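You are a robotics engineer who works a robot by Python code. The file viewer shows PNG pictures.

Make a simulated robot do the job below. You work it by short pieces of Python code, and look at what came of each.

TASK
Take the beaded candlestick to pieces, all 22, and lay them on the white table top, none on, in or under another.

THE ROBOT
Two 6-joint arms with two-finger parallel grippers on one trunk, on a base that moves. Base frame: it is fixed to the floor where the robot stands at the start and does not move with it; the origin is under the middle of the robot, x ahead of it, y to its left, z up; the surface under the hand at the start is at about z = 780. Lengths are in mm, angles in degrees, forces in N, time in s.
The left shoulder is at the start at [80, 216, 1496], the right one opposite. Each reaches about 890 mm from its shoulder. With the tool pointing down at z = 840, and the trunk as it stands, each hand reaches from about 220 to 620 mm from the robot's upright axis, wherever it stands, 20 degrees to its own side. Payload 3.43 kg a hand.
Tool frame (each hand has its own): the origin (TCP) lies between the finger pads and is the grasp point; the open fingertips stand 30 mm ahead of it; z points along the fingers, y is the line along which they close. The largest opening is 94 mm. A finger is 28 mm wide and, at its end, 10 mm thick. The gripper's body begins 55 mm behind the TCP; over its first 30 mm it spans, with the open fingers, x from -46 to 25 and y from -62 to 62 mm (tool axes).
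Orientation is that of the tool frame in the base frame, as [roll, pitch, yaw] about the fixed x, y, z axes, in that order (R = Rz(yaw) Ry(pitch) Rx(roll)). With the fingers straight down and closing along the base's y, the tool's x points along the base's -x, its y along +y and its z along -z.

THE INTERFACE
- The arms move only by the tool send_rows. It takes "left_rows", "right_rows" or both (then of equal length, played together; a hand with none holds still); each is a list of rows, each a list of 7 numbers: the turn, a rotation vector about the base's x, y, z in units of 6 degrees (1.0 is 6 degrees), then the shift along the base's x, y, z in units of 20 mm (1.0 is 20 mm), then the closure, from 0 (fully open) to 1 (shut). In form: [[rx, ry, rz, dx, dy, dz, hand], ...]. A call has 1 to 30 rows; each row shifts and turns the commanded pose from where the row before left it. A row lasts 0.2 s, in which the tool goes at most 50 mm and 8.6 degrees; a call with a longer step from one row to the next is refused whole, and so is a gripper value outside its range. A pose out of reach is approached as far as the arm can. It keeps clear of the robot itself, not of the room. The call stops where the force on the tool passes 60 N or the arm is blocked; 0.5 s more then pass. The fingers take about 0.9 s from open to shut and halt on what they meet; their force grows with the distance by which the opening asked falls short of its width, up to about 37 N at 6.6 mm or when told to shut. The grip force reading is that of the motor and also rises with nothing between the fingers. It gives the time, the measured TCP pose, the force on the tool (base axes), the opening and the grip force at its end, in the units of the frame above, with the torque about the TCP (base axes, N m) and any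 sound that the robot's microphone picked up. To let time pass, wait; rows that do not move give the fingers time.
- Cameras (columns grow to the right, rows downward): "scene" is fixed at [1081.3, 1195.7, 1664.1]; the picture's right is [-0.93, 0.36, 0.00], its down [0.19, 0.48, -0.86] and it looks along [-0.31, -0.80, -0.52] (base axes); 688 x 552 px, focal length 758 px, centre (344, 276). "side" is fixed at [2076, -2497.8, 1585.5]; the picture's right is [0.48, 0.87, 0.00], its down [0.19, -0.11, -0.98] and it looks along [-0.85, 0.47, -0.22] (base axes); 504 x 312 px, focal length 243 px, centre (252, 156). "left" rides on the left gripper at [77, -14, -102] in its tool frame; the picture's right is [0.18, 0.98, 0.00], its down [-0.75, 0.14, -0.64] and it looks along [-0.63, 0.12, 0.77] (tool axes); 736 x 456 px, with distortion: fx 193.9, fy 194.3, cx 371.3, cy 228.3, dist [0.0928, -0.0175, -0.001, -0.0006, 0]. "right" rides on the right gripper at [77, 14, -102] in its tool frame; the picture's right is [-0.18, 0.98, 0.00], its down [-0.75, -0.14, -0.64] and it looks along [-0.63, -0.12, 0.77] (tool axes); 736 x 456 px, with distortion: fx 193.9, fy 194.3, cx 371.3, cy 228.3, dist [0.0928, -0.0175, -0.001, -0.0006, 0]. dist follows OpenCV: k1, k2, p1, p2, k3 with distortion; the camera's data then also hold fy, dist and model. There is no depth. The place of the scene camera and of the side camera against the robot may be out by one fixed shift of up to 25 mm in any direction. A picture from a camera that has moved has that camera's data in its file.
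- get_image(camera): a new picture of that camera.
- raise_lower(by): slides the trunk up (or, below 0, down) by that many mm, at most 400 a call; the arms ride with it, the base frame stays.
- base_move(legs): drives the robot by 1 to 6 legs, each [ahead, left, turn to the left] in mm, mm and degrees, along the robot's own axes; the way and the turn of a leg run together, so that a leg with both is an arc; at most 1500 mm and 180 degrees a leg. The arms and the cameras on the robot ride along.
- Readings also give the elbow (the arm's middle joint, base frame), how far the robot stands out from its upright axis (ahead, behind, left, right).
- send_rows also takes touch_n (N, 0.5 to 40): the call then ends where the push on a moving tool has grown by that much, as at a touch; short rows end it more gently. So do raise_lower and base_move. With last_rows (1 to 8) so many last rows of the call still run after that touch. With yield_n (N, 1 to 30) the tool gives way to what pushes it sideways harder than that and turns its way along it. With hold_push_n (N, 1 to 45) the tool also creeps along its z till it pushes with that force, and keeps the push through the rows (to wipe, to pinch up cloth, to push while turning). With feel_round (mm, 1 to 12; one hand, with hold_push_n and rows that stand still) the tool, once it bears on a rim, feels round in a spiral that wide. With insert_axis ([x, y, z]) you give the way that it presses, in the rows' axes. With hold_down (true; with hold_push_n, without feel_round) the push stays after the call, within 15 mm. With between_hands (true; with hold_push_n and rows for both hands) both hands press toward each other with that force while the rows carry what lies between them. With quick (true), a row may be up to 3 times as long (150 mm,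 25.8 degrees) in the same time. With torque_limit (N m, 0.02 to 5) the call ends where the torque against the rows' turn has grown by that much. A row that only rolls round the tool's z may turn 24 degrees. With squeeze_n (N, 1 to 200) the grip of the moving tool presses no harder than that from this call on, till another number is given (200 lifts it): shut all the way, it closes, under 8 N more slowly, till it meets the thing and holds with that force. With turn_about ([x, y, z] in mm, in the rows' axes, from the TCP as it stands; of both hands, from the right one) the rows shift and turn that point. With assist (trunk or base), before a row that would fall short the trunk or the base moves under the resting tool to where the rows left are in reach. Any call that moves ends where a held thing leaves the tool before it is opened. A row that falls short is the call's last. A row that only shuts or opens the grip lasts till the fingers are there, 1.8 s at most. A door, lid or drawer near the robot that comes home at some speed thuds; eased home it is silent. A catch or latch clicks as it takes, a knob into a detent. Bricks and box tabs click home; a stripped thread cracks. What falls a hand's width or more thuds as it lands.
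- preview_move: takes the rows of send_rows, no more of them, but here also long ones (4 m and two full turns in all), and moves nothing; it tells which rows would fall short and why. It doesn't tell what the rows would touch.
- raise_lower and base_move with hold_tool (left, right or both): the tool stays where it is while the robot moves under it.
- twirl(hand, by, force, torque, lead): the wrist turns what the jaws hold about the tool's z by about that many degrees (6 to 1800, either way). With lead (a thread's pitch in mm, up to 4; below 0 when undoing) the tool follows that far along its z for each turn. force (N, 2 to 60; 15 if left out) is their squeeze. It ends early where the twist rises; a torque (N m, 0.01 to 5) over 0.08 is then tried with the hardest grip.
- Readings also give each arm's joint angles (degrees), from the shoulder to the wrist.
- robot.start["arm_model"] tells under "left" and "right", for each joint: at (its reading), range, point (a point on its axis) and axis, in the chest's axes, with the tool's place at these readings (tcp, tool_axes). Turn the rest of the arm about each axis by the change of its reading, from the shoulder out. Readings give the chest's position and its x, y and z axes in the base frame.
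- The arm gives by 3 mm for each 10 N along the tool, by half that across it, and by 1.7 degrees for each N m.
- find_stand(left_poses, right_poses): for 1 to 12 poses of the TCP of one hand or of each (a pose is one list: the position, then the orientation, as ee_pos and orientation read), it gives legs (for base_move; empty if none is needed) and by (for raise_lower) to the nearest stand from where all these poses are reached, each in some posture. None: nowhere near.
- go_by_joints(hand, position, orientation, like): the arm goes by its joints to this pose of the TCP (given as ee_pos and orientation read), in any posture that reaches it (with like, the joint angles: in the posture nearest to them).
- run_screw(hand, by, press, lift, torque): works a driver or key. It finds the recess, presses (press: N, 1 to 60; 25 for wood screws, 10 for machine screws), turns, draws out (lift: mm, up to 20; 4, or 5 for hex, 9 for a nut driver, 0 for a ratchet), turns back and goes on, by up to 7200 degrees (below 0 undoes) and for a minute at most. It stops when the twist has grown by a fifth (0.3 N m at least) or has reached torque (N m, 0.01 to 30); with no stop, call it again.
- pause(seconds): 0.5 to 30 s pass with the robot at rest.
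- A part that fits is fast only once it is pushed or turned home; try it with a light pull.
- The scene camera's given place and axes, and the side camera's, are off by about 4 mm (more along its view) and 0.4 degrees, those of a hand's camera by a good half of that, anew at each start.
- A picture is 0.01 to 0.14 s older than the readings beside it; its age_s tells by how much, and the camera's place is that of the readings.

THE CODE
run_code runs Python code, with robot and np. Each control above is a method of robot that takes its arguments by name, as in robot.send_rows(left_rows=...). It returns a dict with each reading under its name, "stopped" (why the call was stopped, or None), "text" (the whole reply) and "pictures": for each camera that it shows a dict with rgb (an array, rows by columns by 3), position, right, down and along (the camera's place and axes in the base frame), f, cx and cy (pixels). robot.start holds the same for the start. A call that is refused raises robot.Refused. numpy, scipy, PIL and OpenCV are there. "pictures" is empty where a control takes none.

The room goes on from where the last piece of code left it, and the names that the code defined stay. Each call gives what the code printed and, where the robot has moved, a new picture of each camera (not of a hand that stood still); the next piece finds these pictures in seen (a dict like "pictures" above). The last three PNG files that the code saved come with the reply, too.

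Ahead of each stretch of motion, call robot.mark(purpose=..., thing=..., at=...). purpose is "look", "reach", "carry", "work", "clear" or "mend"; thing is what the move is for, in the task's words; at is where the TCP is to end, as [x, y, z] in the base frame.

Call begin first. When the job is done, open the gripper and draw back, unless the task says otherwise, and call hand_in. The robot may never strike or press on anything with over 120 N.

Request:
begin()

```text
The code runs in /workdir/runs/start0.
time_s: 0.0
left_ee_pos: [386.9, 386.6, 1000.0]
left_orientation: [179.9, 0.0, 179.9]
left_wrist_force: [-0.1, 0.2, 1.1]
left_ft_torque: [0.0, 0.01, -0.02]
left_gripper_width: 93.7
left_gripper_force: 0.1
left_joint angles: [28.9, 0.3, 0.0, 109.4, -0.1, -109.6, -29.0]
left_elbow: [112.2, 233.4, 1132.9]
right_ee_pos: [637.7, 2.1, 1168.3]
right_orientation: [179.9, -0.1, -180.0]
right_wrist_force: [-0.3, 0.1, 0.4]
right_ft_torque: [0.02, 0.0, 0.02]
right_gripper_width: 94.0
right_gripper_force: 0.0
right_joint angles: [-21.3, 47.7, 0.0, 66.2, 0.0, -113.9, 21.3]
right_elbow: [353.4, -108.0, 1278.0]
trunk travel left (down, up): [-827.0, 13.0]
robot x, y, heading: [5.7, 0.9, -0.2]
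stands out: [688.0, 332.0, 447.0, 306.0]
chest position: [-0.1, 0.3, 1495.6]
chest axes: [[1.0, 0.0, -0.0002], [0.0, 1.0, -0.0001], [0.0002, 0.0001, 1.0]]
at 0 s; pictures: scene, right, left, side
```

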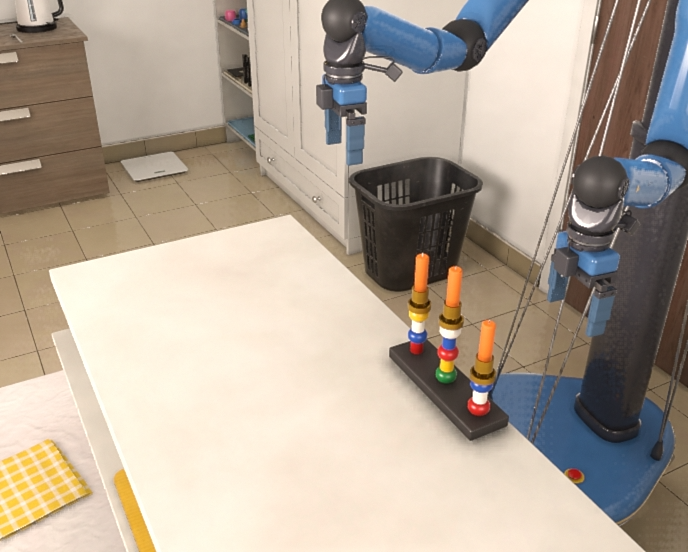

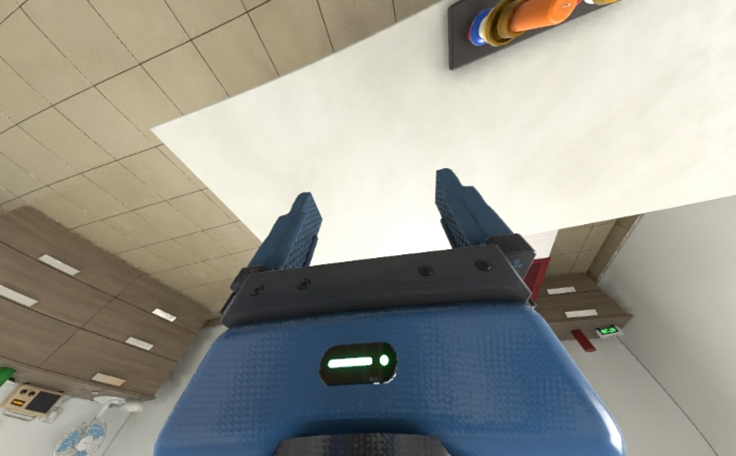

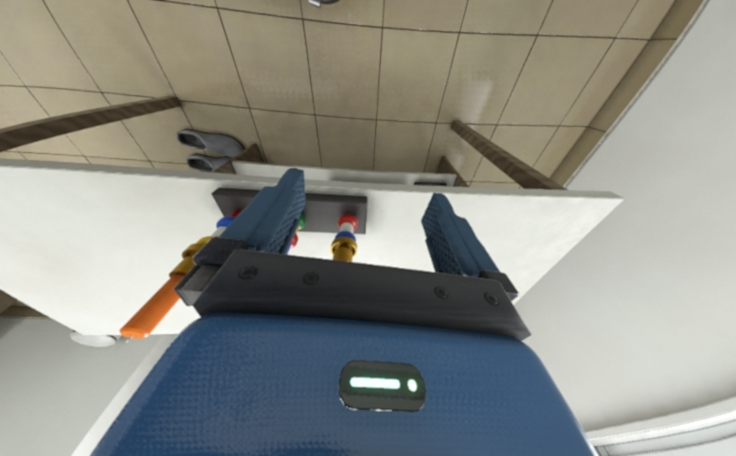

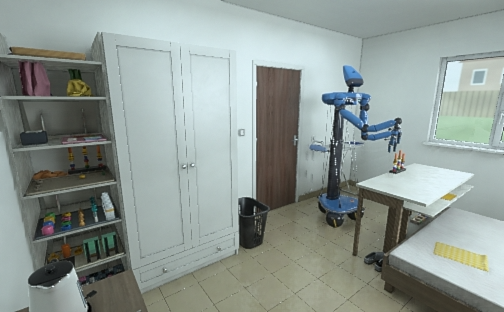

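```python
from PIL import Image
import json
print(robot.start.keys())
print(robot.start['arm_model'])
P=robot.start['pictures']
for k,v in P.items():
    print(k,{a:b for a,b in v.items() if a!='rgb'})
def crop(rgb,box,s,name):
    im=Image.fromarray(rgb).crop(box)
    im=im.resize((im.width*s,im.height*s),Image.LANCZOS); im.save(name)
crop(P['scene']['rgb'],(370,235,530,450),5,'a.png')
crop(P['left']['rgb'],(100,150,420,350),4,'b.png')
crop(P['right']['rgb'],(420,0,660,100),5,'c.png')
```

```text
dict_keys(['stopped', 'text', 'time_s', 'left_ee_pos', 'left_orientation', 'left_wrist_force', 'left_ft_torque', 'left_gripper_width', 'left_gripper_force', 'left_joint angles', 'left_elbow', 'right_ee_pos', 'right_orientation', 'right_wrist_force', 'right_ft_torque', 'right_gripper_width', 'right_gripper_force', 'right_joint angles', 'right_elbow', 'trunk travel left (down, up)', 'robot x, y, heading', 'stands out', 'chest position', 'chest axes', 'pictures', 'arm_model'])
{'left': {'at': [28.91, 0.28, 0.0, 109.36, -0.05, -109.57, -29.01], 'range': [[-107.0, 107.0], [-66.0, 124.0], [0.0, 0.0], [2.0, 147.0], [-164.0, 164.0], [-115.0, 115.0], [-172.0, 172.0]], 'point': [[79.6, 215.5, 102.1], [79.6, 215.5, 0.2], [80.1, 215.8, -108.5], [113.7, 234.3, -362.0], [208.3, 286.6, -362.7], [386.3, 384.9, -290.1], [386.4, 385.0, -360.1]], 'axis': [[-0.0002, -0.0001, 1.0], [0.4835, -0.8754, 0.0], [0.0, 0.0, 0.0], [0.4835, -0.8754, 0.0], [-0.8244, -0.4553, -0.3363], [0.4837, -0.8752, -0.0009], [-0.0008, -0.0014, 1.0]], 'slides': [False, False, False, False, False, False, False], 'tcp': [386.5, 385.2, -495.1], 'tool_axes': [[-1.0, 0.0015, -0.0008], [0.0015, 1.0, 0.0014], [0.0008, 0.0014, -1.0]]}, 'right': {'at': [-21.3, 47.74, 0.0, 66.19, 0.0, -113.92, 21.3], 'range': [[-107.0, 107.0], [-66.0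, 124.0], [0.0, 0.0], [2.0, 147.0], [-164.0, 164.0], [-115.0, 115.0], [-172.0, 172.0]], 'point': [[79.6, -215.8, 102.1], [79.6, -215.8, 0.2], [154.6, -186.5, -72.9], [352.8, -109.3, -216.1], [453.3, -70.1, -208.7], [637.2, 1.6, -121.0], [637.2, 1.6, -191.0]], 'axis': [[0.0002, 0.0001, -1.0], [0.3632, -0.9317, 0.0], [0.0, 0.0, 0.0], [0.3632, -0.9317, 0.0], [0.8516, 0.332, 0.4057], [0.3632, -0.9317, 0.0001], [0.0003, 0.0, -1.0]], 'slides': [False, False, False, False, False, False, False], 'tcp': [637.3, 1.6, -326.0], 'tool_axes': [[-1.0, 0.0, -0.0003], [0.0, 1.0, 0.0], [0.0003, 0.0, -1.0]]}}
scene {'position': array([1081.3, 1195.7, 1664.1]), 'right': array([-0.933 ,  0.3597,  0.    ]), 'down': array([ 0.1859,  0.4821, -0.8562]), 'along': array([-0.308 , -0.7989, -0.5166]), 'f': 758.3, 'cx': 344.0, 'cy': 276.0, 'age_s': 0.073}
right {'position': array([ 560.2,   16. , 1271.2]), 'right': array([1.852e-01, 9.827e-01, 2.000e-04]), 'down': array([ 0.7542, -0.1423,  0.6411]), 'along': array([ 0.63  , -0.1185, -0.7675]), 'f': 193.9, 'cx': 371.3, 'cy': 228.3, 'fy': 194.3, 'dist': array([ 0.0928, -0.0175, -0.001 , -0.0006,  0.    ]), 'model': 'radial', 'age_s': 0.02}
left {'position': array([ 310.6,  370.3, 1102.1]), 'right': array([-1.838e-01,  9.830e-01,  7.000e-04]), 'down': array([0.7539, 0.1406, 0.6418]), 'along': array([ 0.6307,  0.1184, -0.7669]), 'f': 193.9, 'cx': 371.3, 'cy': 228.3, 'fy': 194.3, 'dist': array([ 0.0928, -0.0175, -0.001 , -0.0006,  0.    ]), 'model': 'radial', 'age_s': 0.039}
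side {'position': array([ 2076. , -2497.8,  1585.5]), 'right': array([0.4843, 0.8749, 0.    ]), 'down': array([ 0.194 , -0.1074, -0.9751]), 'along': array([-0.8531,  0.4723, -0.2217]), 'f': 243.4, 'cx': 252.0, 'cy': 156.0, 'age_s': 0.088}
at 0 s; pictures: a.png, b.png, c.png
```

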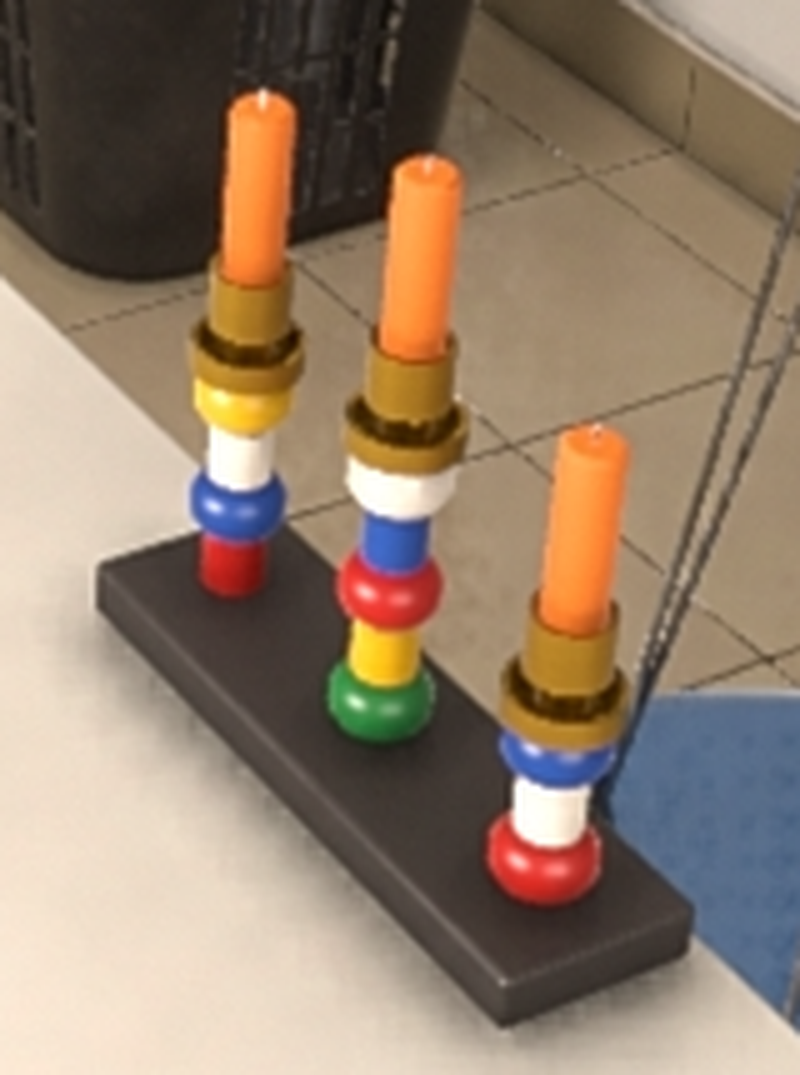

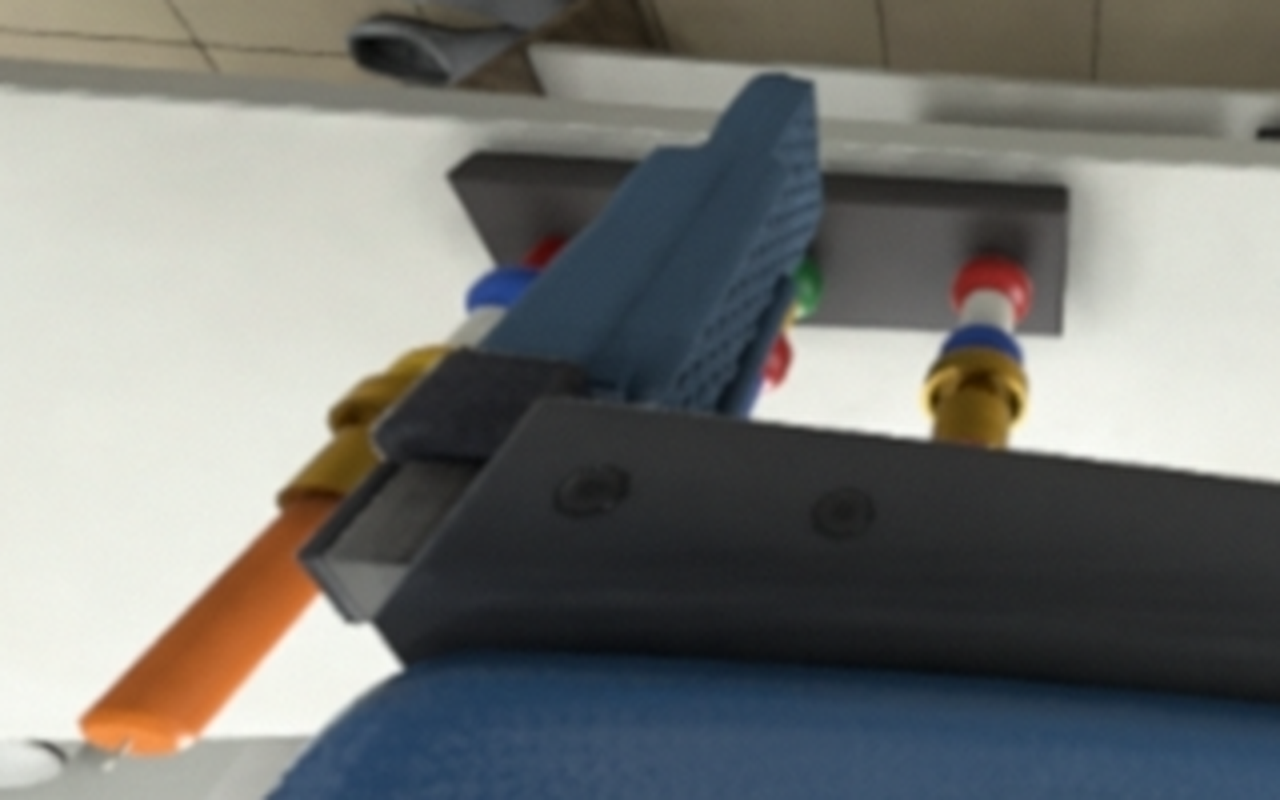

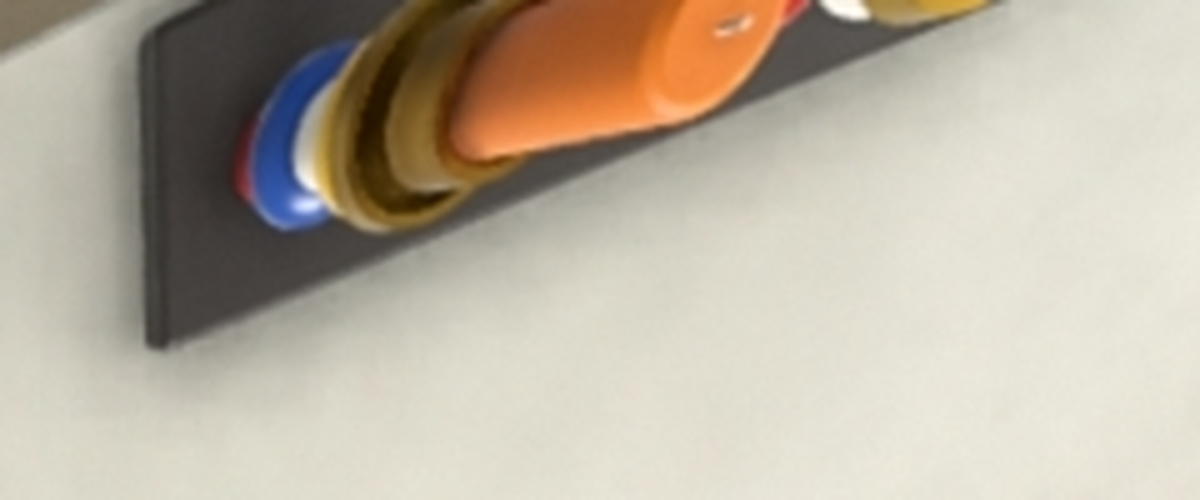

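```python
import cv2
from scipy.spatial.transform import Rotation as Rot
def Kof(c): return np.array([[c['f'],0,c['cx']],[0,c.get('fy',c['f']),c['cy']],[0,0,1.]])
def Rof(c): return np.array([c['right'],c['down'],c['along']])
def ray(c,u,v):
    d=np.array(c.get('dist',np.zeros(5)),float)
    p=cv2.undistortPointsIter(np.array([[[u,v]]],float),Kof(c),d,None,None,(cv2.TERM_CRITERIA_COUNT|cv2.TERM_CRITERIA_EPS,100,1e-9))[0,0]
    r=Rof(c).T@np.array([p[0],p[1],1]); return np.array(c['position'],float), r/np.linalg.norm(r)
def proj(c,X):
    X=np.atleast_2d(np.array(X,float)); Y=(X-c['position'])@Rof(c).T
    uv,_=cv2.projectPoints(Y,np.zeros(3),np.zeros(3),Kof(c),np.array(c.get('dist',np.zeros(5)),float))
    return uv[:,0]
def onz(c,u,v,z):
    o,r=ray(c,u,v); return o+r*(z-o[2])/r[2]
def tri(*obs):
    A=np.zeros((3,3));b=np.zeros(3);rs=[]
    for c,u,v in obs:
        o,r=ray(c,u,v);M=np.eye(3)-np.outer(r,r);A+=M;b+=M@o;rs.append((o,M))
    X=np.linalg.solve(A,b); return X,[np.linalg.norm(M@(X-o)) for o,M in rs]
S,L,Rr=P['scene'],P['left'],P['right']
np.set_printoptions(precision=1,suppress=True)
s=lambda x,y:(S,370+x/5-.5,235+y/5-.5)
l=lambda x,y:(L,100+x/4-.5,150+y/4-.5)
r=lambda x,y:(Rr,420+x/5-.5,y/5-.5)
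print('wick far',tri(s(263,98),l(125,748),r(720,30)), tri(l(125,748),r(720,30)))
print('corner +x,-y top',tri(s(100,566),r(150,345)))
print('corner -x,+y top',tri(s(692,910),l(1066,213)))
print('corner +x,+y top',tri(s(505,980),l(1060,333)))
print('corner -x,-y top',tri(l(450,177),r(143,45)))
print('red bead',tri(s(545,860),l(992,290)))
for u,v in [(290,215),(50,270),(625,530),(152,551)]:
    print(onz(S,u,v,780))
print(onz(Rr,151,128,780), onz(L,621,199,780))
crop(P['side']['rgb'],(20,135,130,195),10,'a.png')
crop(P['side']['rgb'],(340,120,490,230),7,'b.png')
```

```text
wick far (array([ 555.8,  182.6, 1016.5]), [np.float64(10.533739839675158), np.float64(4.621635001876163), np.float64(9.026304240243114)]) (array([ 563.5,  180.7, 1010.7]), [np.float64(0.40914789526520645), np.float64(0.4091478952652164)])
corner +x,-y top (array([595.4, 151.6, 813.7]), [np.float64(7.56052479264642), np.float64(7.5605247926464125)])
corner -x,+y top (array([486.8, 398.2, 817. ]), [np.float64(4.654601783207385), np.float64(4.654601783207306)])
corner +x,+y top (array([558.6, 405.4, 814.6]), [np.float64(2.461873115160177), np.float64(2.4618731151599755)])
corner -x,-y top (array([531.7, 141.9, 803.9]), [np.float64(0.7532979520151554), np.float64(0.7532979520153495)])
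red bead (array([526.3, 370.7, 828.2]), [np.float64(3.486098589419606), np.float64(3.4860985894195147)])
[ 574.8 -509.   780. ]
[1171.9 -438.1  780. ]
[430.4 640.9 780. ]
[1076.7  431.3  780. ]
[ 598.1 -476.3  780. ] [428.1 844.3 780. ]
at 0 s; pictures: a.png, b.png
```

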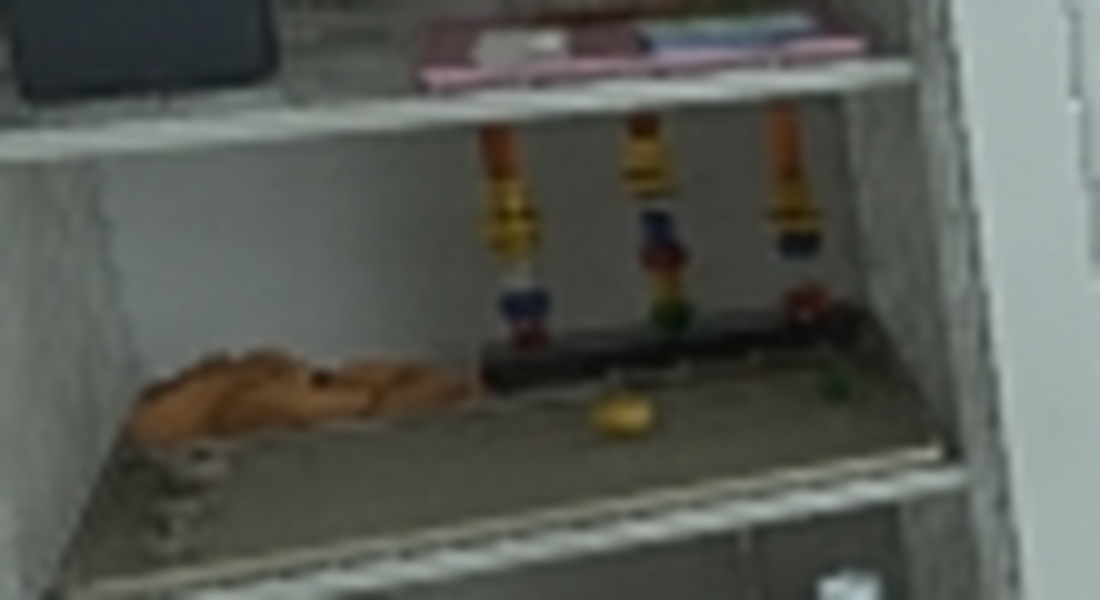

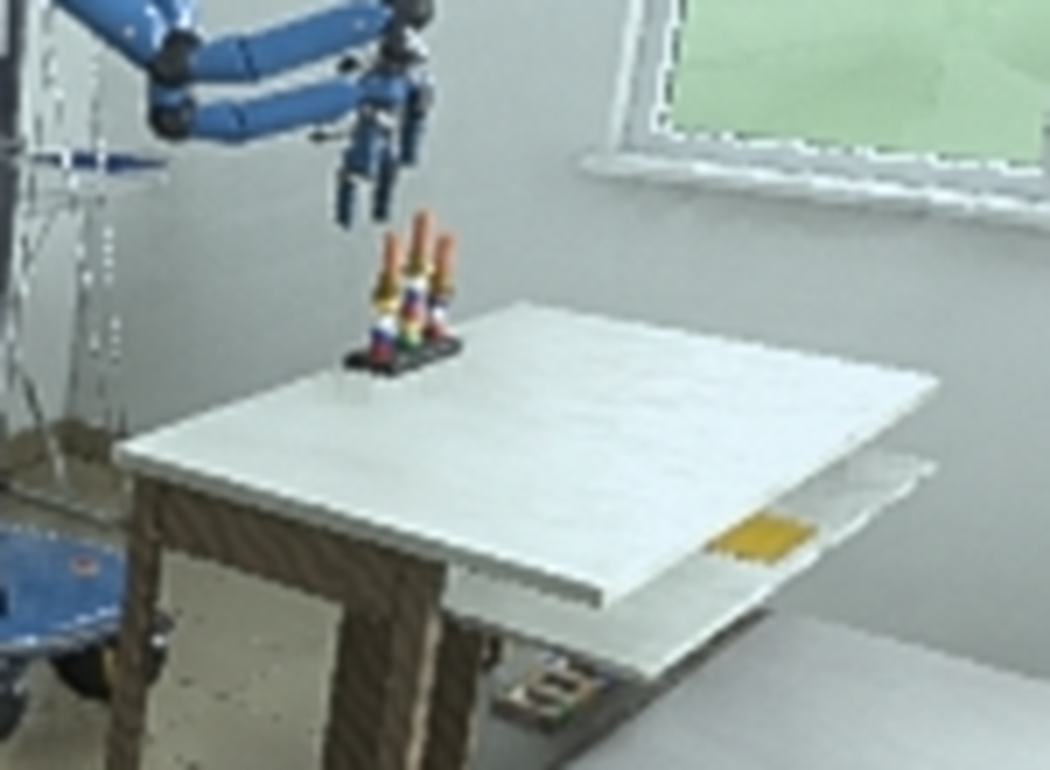

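```python
from PIL import ImageDraw
def Rt(o): return Rot.from_euler('xyz',o,degrees=True).as_matrix()
st=robot.start
def tips(st,h,w=None):
    R=Rt(st[h+'_orientation']);p=np.array(st[h+'_ee_pos']);w=st[h+'_gripper_width']/2
    return [p+R@np.array([x,sy*(w+d),30]) for sy in(-1,1) for x in(-14,14) for d in (0,10)]
def over(c,pts,box,s,name,col=(255,0,255)):
    im=Image.fromarray(c['rgb']).crop(box); im=im.resize((im.width*s,im.height*s),Image.BICUBIC)
    d=ImageDraw.Draw(im)
    if len(pts):
      for u,v in proj(c,pts):
        x=(u+.5-box[0])*s;y=(v+.5-box[1])*s
        d.ellipse([x-2,y-2,x+2,y+2],fill=col)
    im.save(name)
over(S,tips(st,'left'),(530,240,640,350),9,'a.png')
over(S,tips(st,'right'),(300,70,400,180),9,'b.png')
over(L,tips(st,'left'),(230,140,530,300),4,'c.png')
```

```text
at 0 s; pictures: a.png, b.png, c.png
```

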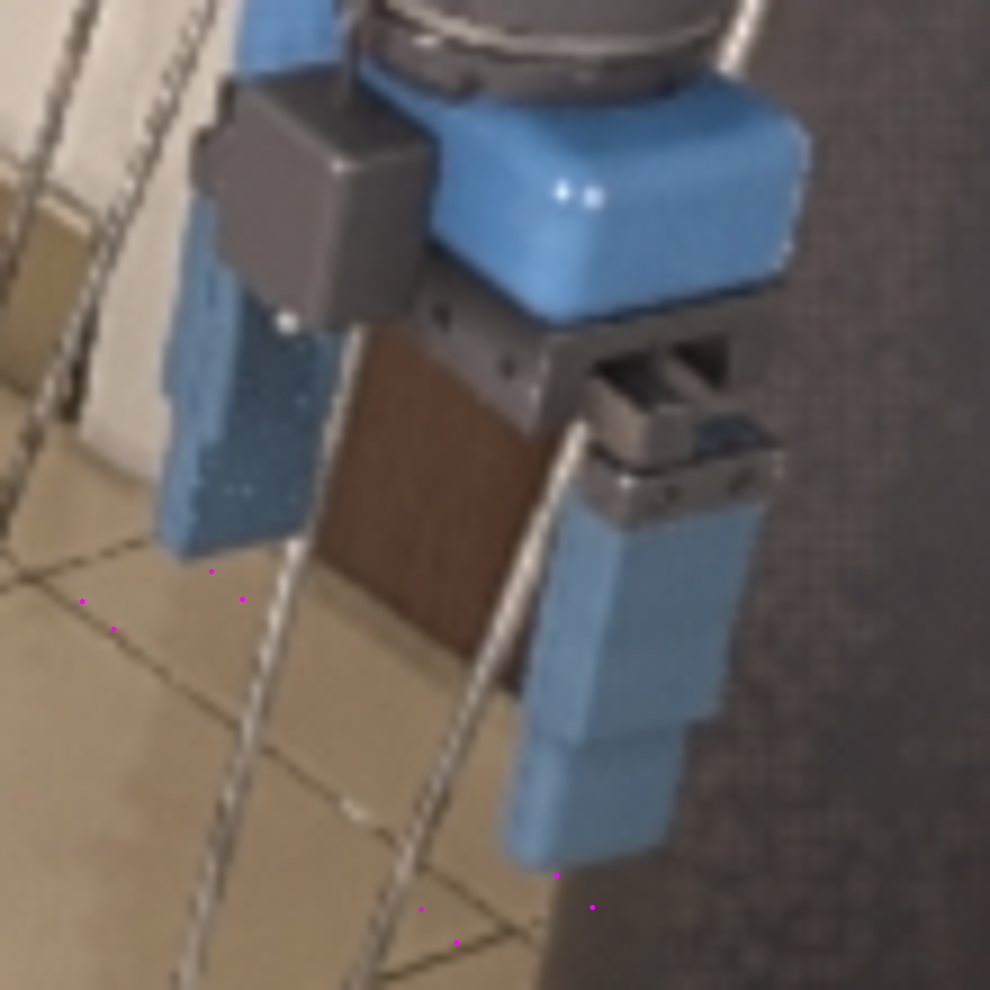

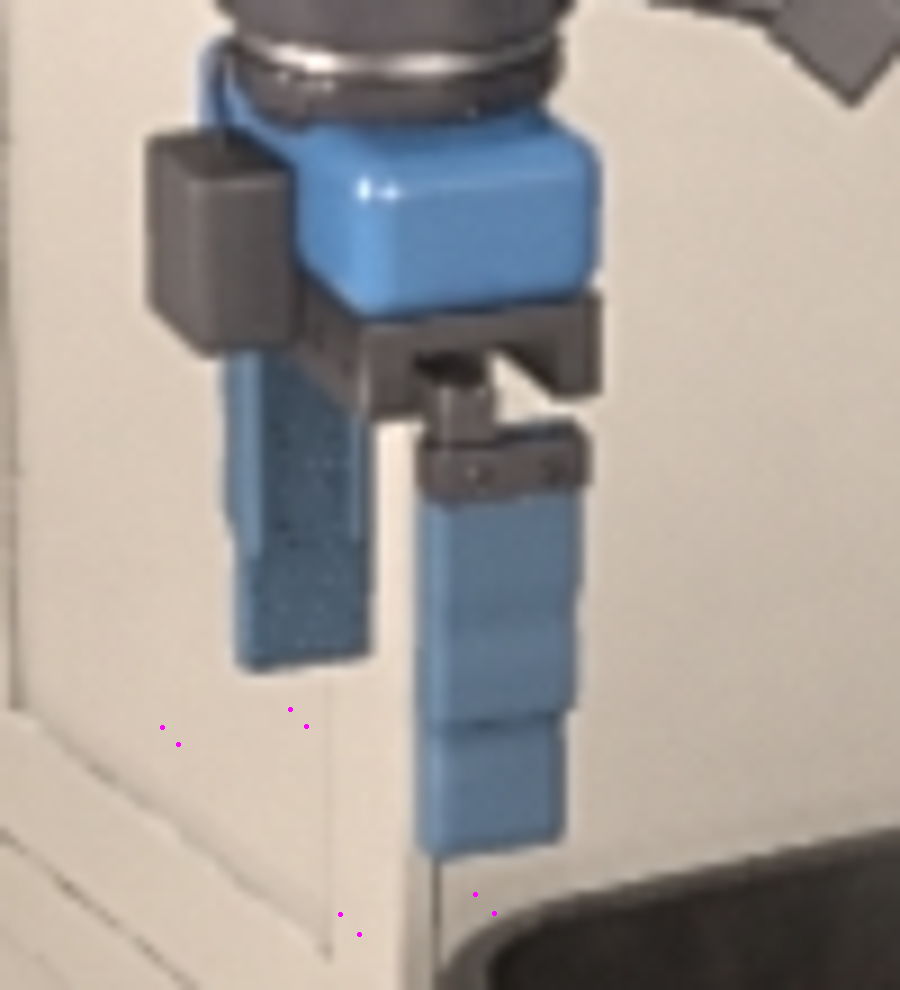

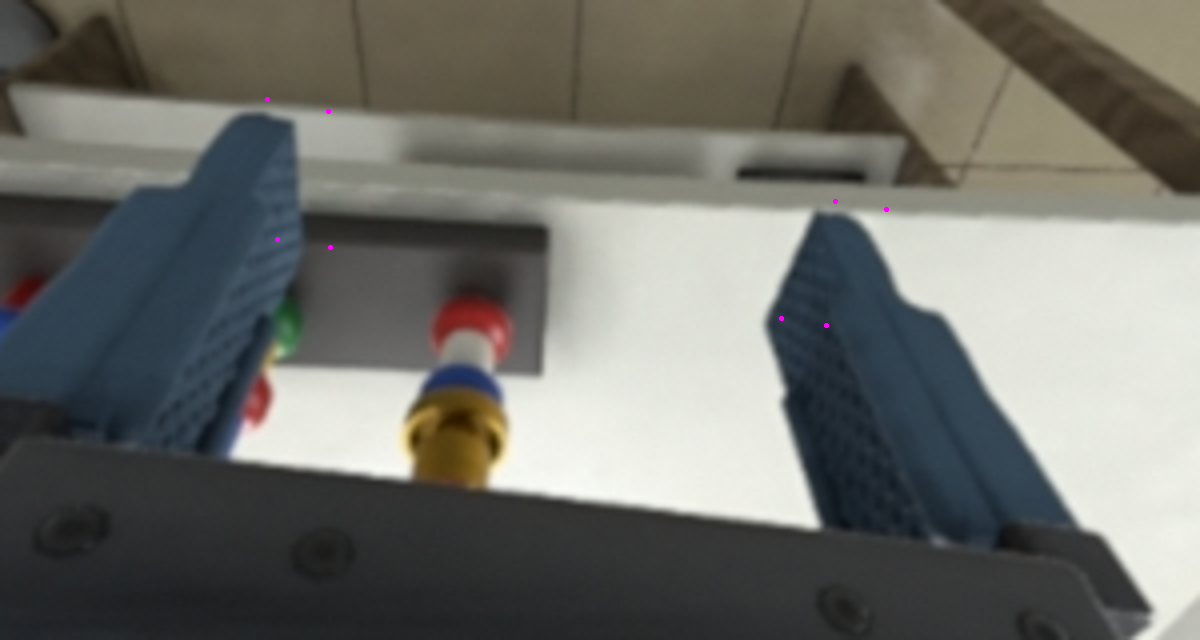

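```python
over(Rr,tips(st,'right'),(230,140,530,300),4,'a.png')
over(S,[],(380,240,520,445),7,'b.png')
over(L,[],(195,170,385,280),8,'c.png')
```

```text
at 0 s; pictures: a.png, b.png, c.png
```

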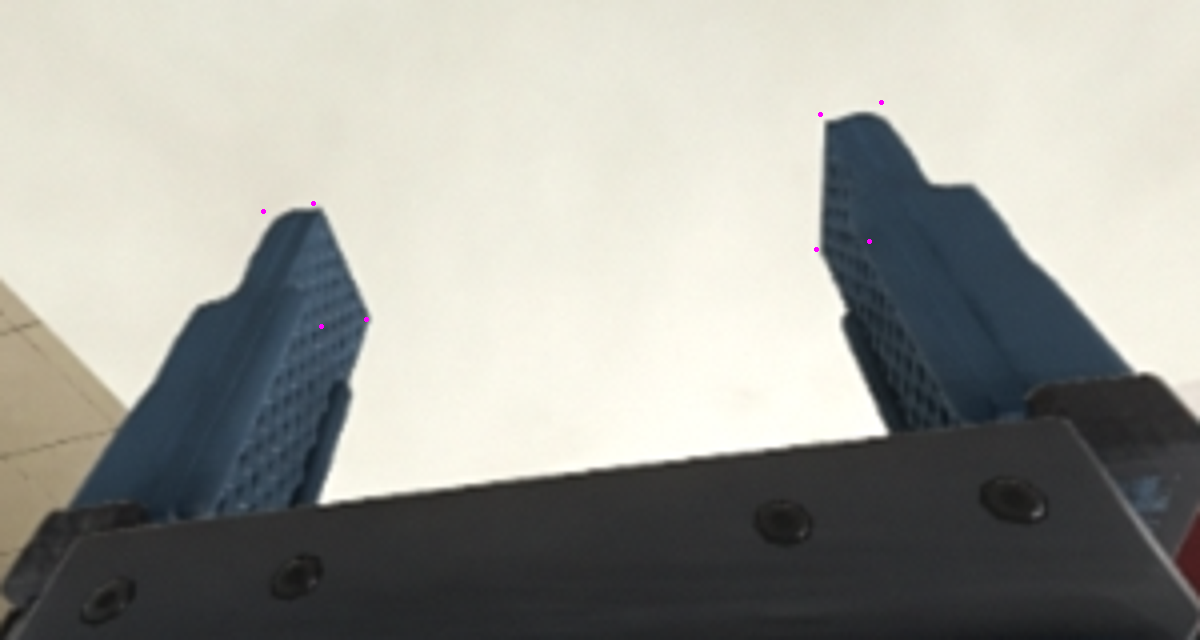

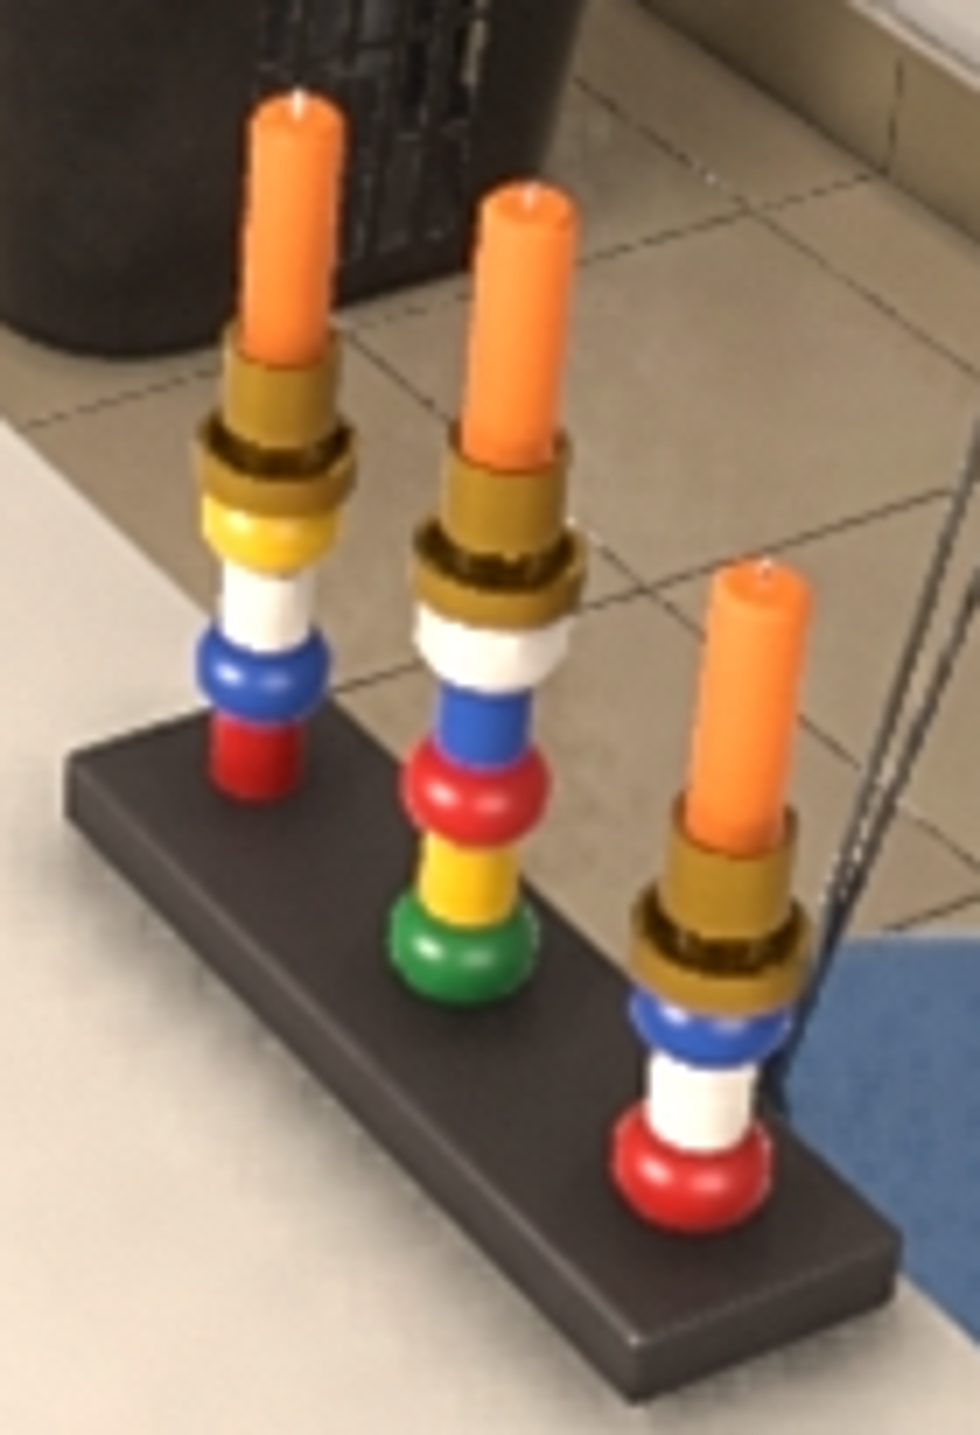

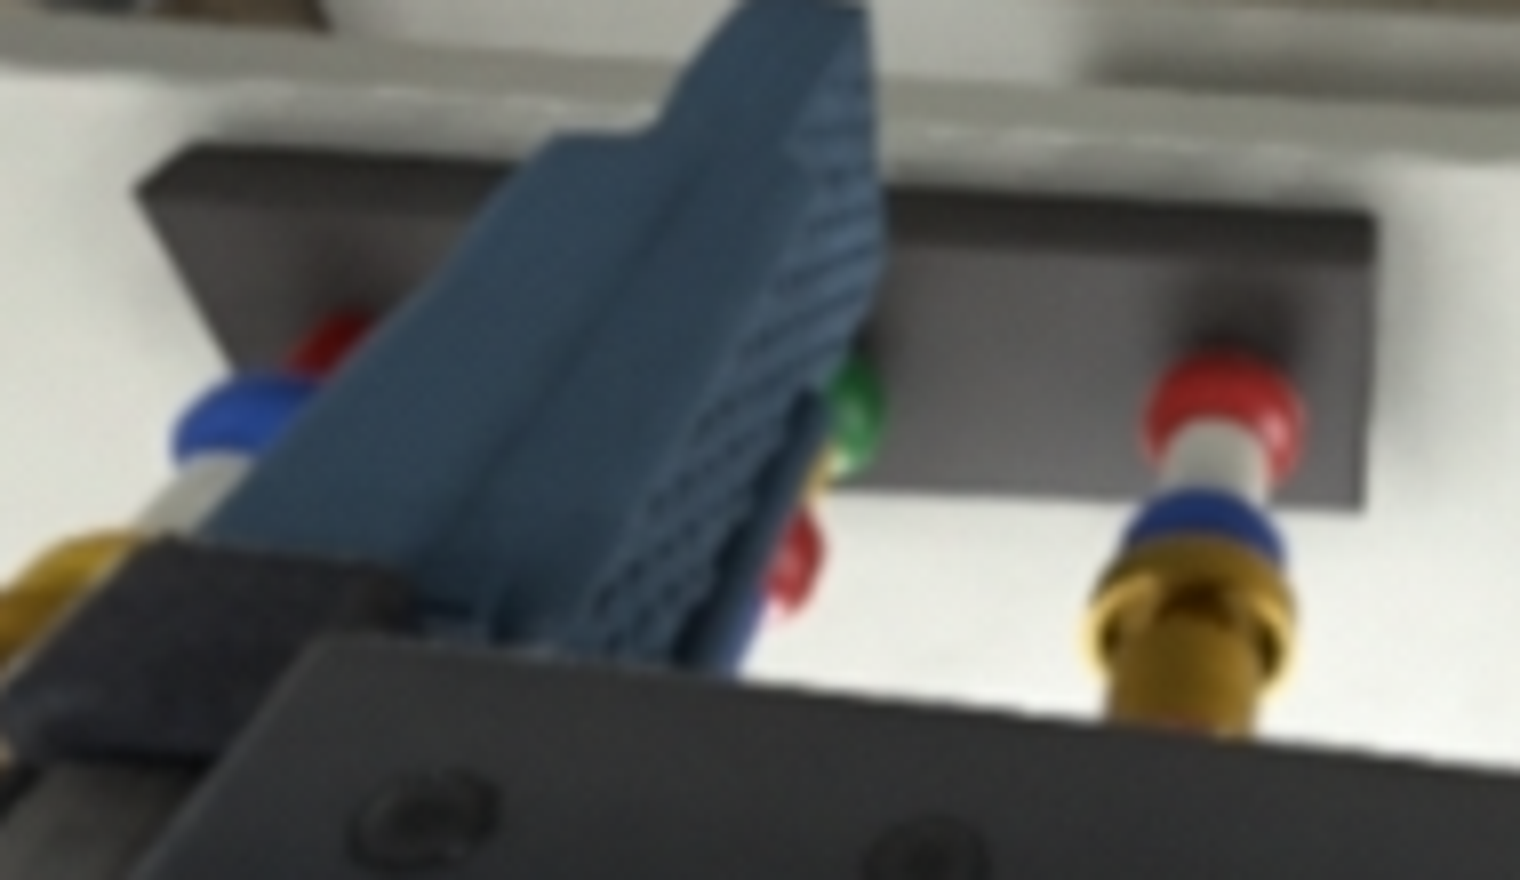

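```python
from scipy.optimize import least_squares
def adj(c,dp,dr):
    # dp, dr in camera axes
    R=Rof(c); c2=dict(c); c2['position']=np.array(c['position'])+R.T@dp
    R2=Rot.from_rotvec(np.radians(dr)).as_matrix()@R
    c2['right'],c2['down'],c2['along']=R2; return c2
def cp(box,s): return lambda x,y:np.array([box[0]+x/s-.5,box[1]+y/s-.5])
def tp(st,h,x,sy,d):
    R=Rt(st[h+'_orientation']);p=np.array(st[h+'_ee_pos']);w=st[h+'_gripper_width']/2
    return p+R@np.array([x,sy*(w+d),29.5])
a=cp((530,240),9);b=cp((300,70),9);h4=cp((230,140),4);s7=cp((380,240),7);l8=cp((195,170),8);l4=cp((100,150),4);r5=cp((420,0),5)
fixed=[('S',tp(st,'left',-13.3,-1,0),a(185,562)),('S',tp(st,'left',13.3,-1,0),a(305,535)),('S',tp(st,'left',-13.3,1,9),a(535,872)),('S',tp(st,'left',13.3,1,9),a(665,845)),('S',tp(st,'left',-13.3,1,0),a(503,850)),
('S',tp(st,'right',-13.3,-1,0),b(250,672)),('S',tp(st,'right',13.3,-1,0),b(370,655)),('S',tp(st,'right',-13.3,1,9),b(437,858)),('S',tp(st,'right',13.3,1,9),b(565,840)),('S',tp(st,'right',-13.3,1,0),b(418,845)),
('R',tp(st,'right',13.3,-1,0),h4(322,208)),('R',tp(st,'right',-13.3,-1,0),h4(370,319)),('R',tp(st,'right',13.3,1,0),h4(826,122)),('R',tp(st,'right',-13.3,1,0),h4(821,250)),
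('L',tp(st,'left',13.3,-1,0),h4(293,122)),('L',tp(st,'left',-13.3,-1,0),h4(301,255)),('L',tp(st,'left',13.3,1,0),h4(816,213)),('L',tp(st,'left',-13.3,1,0),h4(767,320))]
# model: cx,cy,yaw,halfL,halfW,ztop,ztab,pitch,zA,zB,zC,zbead, table corner xy
def model(g):
    cx,cy,yaw,hl,hw,zt,z0,pi,zA,zB,zC,zb,tx,ty=g
    e=np.array([-np.sin(np.radians(yaw)),np.cos(np.radians(yaw)),0]);n=np.array([e[1],-e[0],0])
    f=lambda u,v,z:np.array([cx,cy,z])+e*u+n*v
    return [('S',f(-hl,hw,zt),s7(68,755)),('S',f(-hl,hw,z0),s7(66,812)),('S',f(hl,hw,zt),s7(636,1345)),('S',f(hl,hw,z0),s7(634,1405)),('S',f(hl,-hw,zt),s7(903,1238)),('S',f(hl,-hw,z0),s7(895,1298)),
    ('L',f(-hl,-hw,zt),l8(135,190)),('L',f(-hl,-hw,z0),l8(192,143)),('L',f(hl,-hw,zt),l8(1378,262)),('L',f(hl,-hw,z0),l8(1378,213)),('L',f(hl,hw,zt),l8(1364,512)),
    ('R',f(-hl,hw,zt),r5(152,350)),('R',f(-hl,-hw,zt),r5(143,45)),
    ('S',f(-pi,0,zA),s7(297,117)),('L',f(-pi,0,zA),l4(130,742)),('R',f(-pi,0,zA),r5(716,32)),
    ('S',f(0,0,zB),s7(528,208)),('S',f(pi,0,zC),s7(763,586)),
    ('S',f(pi,0,zb),s7(692,1165)),('L',f(pi,0,zb),l8(1225,425)),('S',f(0,0,zb),s7(463,941)),
    ('S',np.array([tx,ty,z0]),np.array([290,214.5])),('R',np.array([tx,ty,z0]),np.array([151,128]))]
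def cams(x): return {'S':adj(S,x[0:3],x[3:6]),'L':adj(L,x[6:9],x[9:12]),'R':adj(Rr,x[12:15],x[15:18])}
def res(x):
    C=cams(x);o=[]
    for k,X,uv in fixed+model(x[18:]): o+=list((proj(C[k],X)[0]-uv)/0.6)
    o+=list(x[0:3]/15)+list(x[3:6]/.35)+list(x[6:9]/[2,2,3])+list(x[9:12]/.22)+list(x[12:15]/[2,2,3])+list(x[15:18]/.22)
    return np.array(o)
x0=np.r_[np.zeros(18),545,275,8,130,35,803,783,95,1010,1040,990,815,590,-480]
sol=least_squares(res,x0,loss='soft_l1');x=sol.x
np.set_printoptions(precision=2,suppress=True)
print(x[:18].reshape(6,3));print(x[18:]);print(res(x)[:-18].reshape(-1,2).T*.6)
print(np.sqrt(np.diag(np.linalg.inv(sol.jac.T@sol.jac)))[18:])
CAL={'scene':(x[0:3],x[3:6]),'left':(x[6:9],x[9:12]),'right':(x[12:15],x[15:18])}
def cam(k,src=None): return adj((src or seen)[k],*CAL[k])
```

```text
[[-16.74   1.24   0.27]
 [  0.51  -0.13   0.14]
 [  4.9   -1.86   2.84]
 [  0.06   0.19  -0.14]
 [ -2.42   0.43  -0.86]
 [ -0.19  -0.49  -0.01]]
[ 549.77  277.8     7.31  128.71   37.68  801.79  782.58   94.43 1006.35
 1030.89  983.19  815.14  599.1  -470.25]
[[ 0.57  0.83 -0.05 -0.23 -0.06  0.05  0.25 -0.29 -0.27 -0.07 -0.07  0.06
  -0.12 -0.17  0.6   0.29 -0.05 -0.4  -0.25 -0.31  1.03  0.24 -0.43 -0.63
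   0.04 -0.02 -0.1   0.09  0.26  0.2   0.74  0.14 -0.31 -0.12  0.37 -0.07
  -0.3  -0.32 -0.16  0.37 -0.03]
 [ 0.12 -0.02  0.   -0.59 -0.75  0.07  0.03  0.29  0.11 -0.19  0.27 -0.02
  -0.05 -0.18 -0.03 -0.35 -0.21  1.15 -0.07 -0.07 -0.01  0.14  0.32  0.38
   0.08  0.38 -0.35  0.19 -0.06  0.57 -1.17  0.26 -0.05  0.03  0.03 -0.01
  -0.34 -0.36  0.06 -0.04  0.28]]
[0.54 0.67 0.21 0.46 0.47 0.93 1.08 0.53 0.69 1.29 1.4  1.21 2.2  3.47]
at 0 s; pictures: none, as the robot has not moved
```

```python
g=x[18:];yaw0=g[2]
E=np.array([-np.sin(np.radians(yaw0)),np.cos(np.radians(yaw0))]);N=np.array([E[1],-E[0]])
AX={'A':g[:2]-E*g[7],'B':g[:2].copy(),'C':g[:2]+E*g[7]};print(AX)
Sc=cam('scene',P)
def zat(c,xy,uv,roff=0):
    # height on axis (offset toward camera by roff) that projects to row of uv
    d=np.array(c['position'][:2])-xy;d/=np.linalg.norm(d);q=xy+d*roff
    zs=np.arange(770,1100,.1);p=proj(c,np.c_[np.tile(q,(len(zs),1)),zs]);return zs[np.argmin(abs(p[:,1]-uv[1]))]
def dia(c,xy,z,px):
    X=np.r_[xy,z];return px*np.dot(X-c['position'],c['along'])/c['f']
for n,k,w,y,fr in [('C candle','C',100,586,0),('C cup top front','C',130,853,1),('C pan top front','C',176,985,1),('C pan bottom','C',176,1017,1),('C blue','C',158,1005,0),('C white bottom','C',104,1152,1),('C red','C',158,1165,0),
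 ('B candle','B',97,208,0),('B cup top','B',122,472,1),('B pan top','B',170,595,1),('B pan bot','B',170,626,1),('B white','B',152,632,0),('B blue bot','B',93,770,1),('B red','B',147,790,0),('B yel bot','B',97,925,1),('B green','B',146,941,0),
 ('A candle','A',92,117,0),('A cup top','A',116,366,1),('A pan top','A',160,485,1),('A pan bot','A',160,516,1),('A yellow','A',138,518,0),('A white bot','A',88,650,1),('A blue','A',134,668,0),('A red bot','A',90,800,1)]:
    z=zat(Sc,AX[k],s7(0,y));D=dia(Sc,AX[k],z,w/7)
    if fr: z=zat(Sc,AX[k],s7(0,y),D/2);D=dia(Sc,AX[k],z,w/7)
    print(n,round(z,1),round(D,1))
for uv in [(290,215),(50,270),(625,530),(152,551)]: print(onz(Sc,*uv,782))
print(onz(cam('left',P),621,199,782))
```

```text
{'A': array([561.78, 184.13]), 'B': array([549.77, 277.8 ]), 'C': array([537.75, 371.46])}
C candle 983.2 22.2
C cup top front 919.7 29.7
C pan top front 885.9 40.8
C pan bottom 876.6 40.9
C blue 863.5 36.9
C white bottom 829.0 24.7
C red 814.4 37.7
B candle 1030.9 22.4
B cup top 967.2 28.9
B pan top 936.1 40.8
B pan bot 927.2 40.9
B white 910.9 36.9
B blue bot 877.6 22.9
B red 862.9 36.3
B yel bot 830.1 24.3
B green 815.3 36.8
A candle 1006.9 22.7
A cup top 943.3 29.3
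A pan top 911.3 40.9
A pan bot 901.9 41.1
A yellow 887.2 35.6
A white bot 853.6 23.0
A blue 839.5 35.2
A red bot 805.1 24.0
[ 600.43 -469.17  782.  ]
[1184.81 -401.64  782.  ]
[452.19 649.43 782.  ]
[1092.08  442.92  782.  ]
[427.8  840.36 782.  ]
at 0 s; pictures: none, as the robot has not moved
```

```python
from scipy.spatial.transform import Slerp
ZT=782.5; ZB=802.5; BH=24.3
def TR(t,yaw):
    t=np.radians(t); z=np.array([np.sin(t),0,-np.cos(t)]);y=np.array([0,1.,0]);R=np.c_[np.cross(y,z),y,z]
    return Rot.from_euler('z',yaw,degrees=True).as_matrix()@R
def UV(u,v): return g[:2]+E*u+N*v
def gp(xy,zc,R): # TCP with the fingers' low corner on the axis at height zc
    return np.r_[xy,zc]-R@np.array([14,0,30.])
def clo(w): return float(np.clip(1-w/94,0,1))
ST=dict(robot.start); GR={'left':0.,'right':0.}
def pose(h): return np.array(ST[h+'_ee_pos'],float),Rt(ST[h+'_orientation'])
def plan(h,wps,start=None,acc=500.,wmax=38.):
    # wps: dicts p,R,c (closure reached at that point),v (mm/s on the leg),b (blend radius)
    p0,R0=start or pose(h); Ps=[p0];Rs=[R0];Cs=[GR[h]];Vs=[0];Bs=[0]
    for w in wps:
        Ps.append(np.array(w.get('p',Ps[-1]),float));Rs.append(w.get('R',Rs[-1]));Cs.append(w.get('c',Cs[-1]));Vs.append(w.get('v',200.));Bs.append(w.get('b',25.))
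    Ps=np.array(Ps);n=len(Ps)-1;Ls=np.maximum(np.linalg.norm(np.diff(Ps,axis=0),axis=1),1e-6)
    s=np.linspace(0,n,n*200+1);lin=lambda s:np.c_[[np.interp(s,np.arange(n+1),Ps[:,k]) for k in range(3)]].T
    X=lin(s)
    for i in range(1,n):
        a_=min(Bs[i]/Ls[i-1],.5);b_=min(Bs[i]/Ls[i],.5)
        if a_<=0: continue
        m=(s>i-a_)&(s<i+b_);q=np.where(s[m]<i,.5*(s[m]-i+a_)/a_,.5+.5*(s[m]-i)/b_)[:,None]
        X[m]=(1-q)**2*lin([i-a_])+2*q*(1-q)*Ps[i]+q**2*lin([i+b_])
    sl=Slerp(np.arange(n+1),Rot.from_matrix(np.array(Rs)));RR=sl(s)
    dp=np.linalg.norm(np.diff(X,axis=0),axis=1);da=np.degrees((RR[1:]*RR[:-1].inv()).magnitude())
    ds=np.maximum(np.maximum(dp,da*2),1e-6);vl=np.array(Vs)[np.minimum(s[:-1].astype(int)+1,n)]
    vl=np.minimum(vl,wmax*ds/np.maximum(da,1e-9));v=np.r_[0,np.minimum(vl[:-1],vl[1:]),0]
    for i in range(1,len(v)): v[i]=min(v[i],np.sqrt(v[i-1]**2+2*acc*ds[i-1]))
    for i in range(len(v)-2,-1,-1): v[i]=min(v[i],np.sqrt(v[i+1]**2+2*acc*ds[i]))
    T=np.r_[0,np.cumsum(2*ds/(v[1:]+v[:-1]))];k=int(np.ceil(T[-1]/.2))
    sk=np.interp(np.linspace(0,T[-1],k+1),T,s);Xk=np.c_[[np.interp(sk,s,X[:,j]) for j in range(3)]].T;Rk=sl(sk);Ck=np.interp(sk,np.arange(n+1),Cs)
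    rows=[list(np.degrees((Rk[i+1]*Rk[i].inv()).as_rotvec())/6)+list((Xk[i+1]-Xk[i])/20)+[Ck[i+1]] for i in range(k)]
    return [[float(a) for a in r_] for r_ in rows],(Xk,Rk,Ck)
def show(h):
    print(h,'t',ST['time_s'],'stop',ST['stopped'],ST[h+'_ee_pos'],ST[h+'_orientation'],'F',ST[h+'_wrist_force'],'T',ST[h+'_ft_torque'],'w',ST[h+'_gripper_width'],'gf',ST[h+'_gripper_force'],{k:v for k,v in ST.items() if 'sound' in k or 'mean' in k or 'heard' in k})
def send(h,rows,**kw):
    r_=robot.send_rows(**{h+'_rows':rows},**kw);ST.clear();ST.update(r_);GR[h]=rows[-1][6];show(h);return r_
# obstacles: name -> (xy, radius, ztop)
OB={'A':(AX['A'],21,1012),'B':(AX['B'],21,1036),'C':(AX['C'],21,988)}
def boxpts(x,y,z,d=7):
    f=lambda a:np.linspace(a[0],a[1],max(2,int((a[1]-a[0])/d)+1));return np.array(np.meshgrid(f(x),f(y),f(z))).reshape(3,-1).T
def handpts(h,w):
    sy=-1 if h=='left' else 1
    fi=np.r_[boxpts((-14,14),(w/2,w/2+10),(5,30)),boxpts((-15,15),(w/2,w/2+17),(-55,5))]
    return {'finger':np.r_[fi,fi*[1,-1,1]],'body':np.r_[boxpts((-46,25),(-62,62),(-85,-55)),boxpts((-48,45),(-55,55),(-250,-85),12)],'cam':boxpts((60,105),(sy*14-20,sy*14+20),(-130,-88))}
def clear(h,tr,skip=(),held=None):
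    Xk,Rk,Ck=tr;best={}
    sl=Slerp(np.arange(len(Xk)),Rk)
    for t_ in np.arange(0,len(Xk)-.99,.25):
        X=np.array([np.interp(t_,np.arange(len(Xk)),Xk[:,j]) for j in range(3)]);R=sl(t_).as_matrix();c=np.interp(t_,np.arange(len(Xk)),Ck)
        w=ST[h+'_gripper_width'] if c>.99 else 94*(1-c);H=handpts(h,w)
        if held is not None: H['held']=held
        for pn,pts in H.items():
            W=X+pts@R.T
            d={}
            for on,(xy,r_,zt) in OB.items():
                if on in skip and pn in('finger','held'): continue
                a_=np.linalg.norm(W[:,:2]-xy,axis=1)-r_;b_=W[:,2]-zt
                d[on]=np.where((a_<0)&(b_<0),np.maximum(a_,b_),np.hypot(np.maximum(a_,0),np.maximum(b_,0))).min()
            u=(W[:,:2]-g[:2])@E;v=(W[:,:2]-g[:2])@N
            if pn!='held':
                d['table']=np.maximum(-47-v,W[:,2]-ZT).min()
            d['base']=np.maximum(np.maximum(abs(u)-129,abs(v)-38),W[:,2]-ZB).min()
            for on,dd in d.items():
                if dd<best.get((pn,on),(1e9,))[0]: best[(pn,on)]=(round(float(dd),1),float(t_))
    return sorted([(v,k) for k,v in best.items()])[:4]
R45=TR(45,yaw0)
pg=gp(AX['C'],930,R45);pre=pg-np.r_[N*55,-12]
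rows,tr=plan('left',[dict(p=pre,R=R45,c=clo(56))])
print(len(rows),pg,pre,clear('left',tr))
print(robot.preview_move(left_rows=rows)['text'])
```

```text
7 [526.53 370.02 961.11] [471.98 363.02 973.11] [((24.0, 7.0), ('finger', 'C')), ((45.5, 7.0), ('finger', 'B')), ((59.2, 7.0), ('body', 'B')), ((76.7, 7.0), ('body', 'C'))]
every row is in reach
at 0 s; pictures: scene, side
```

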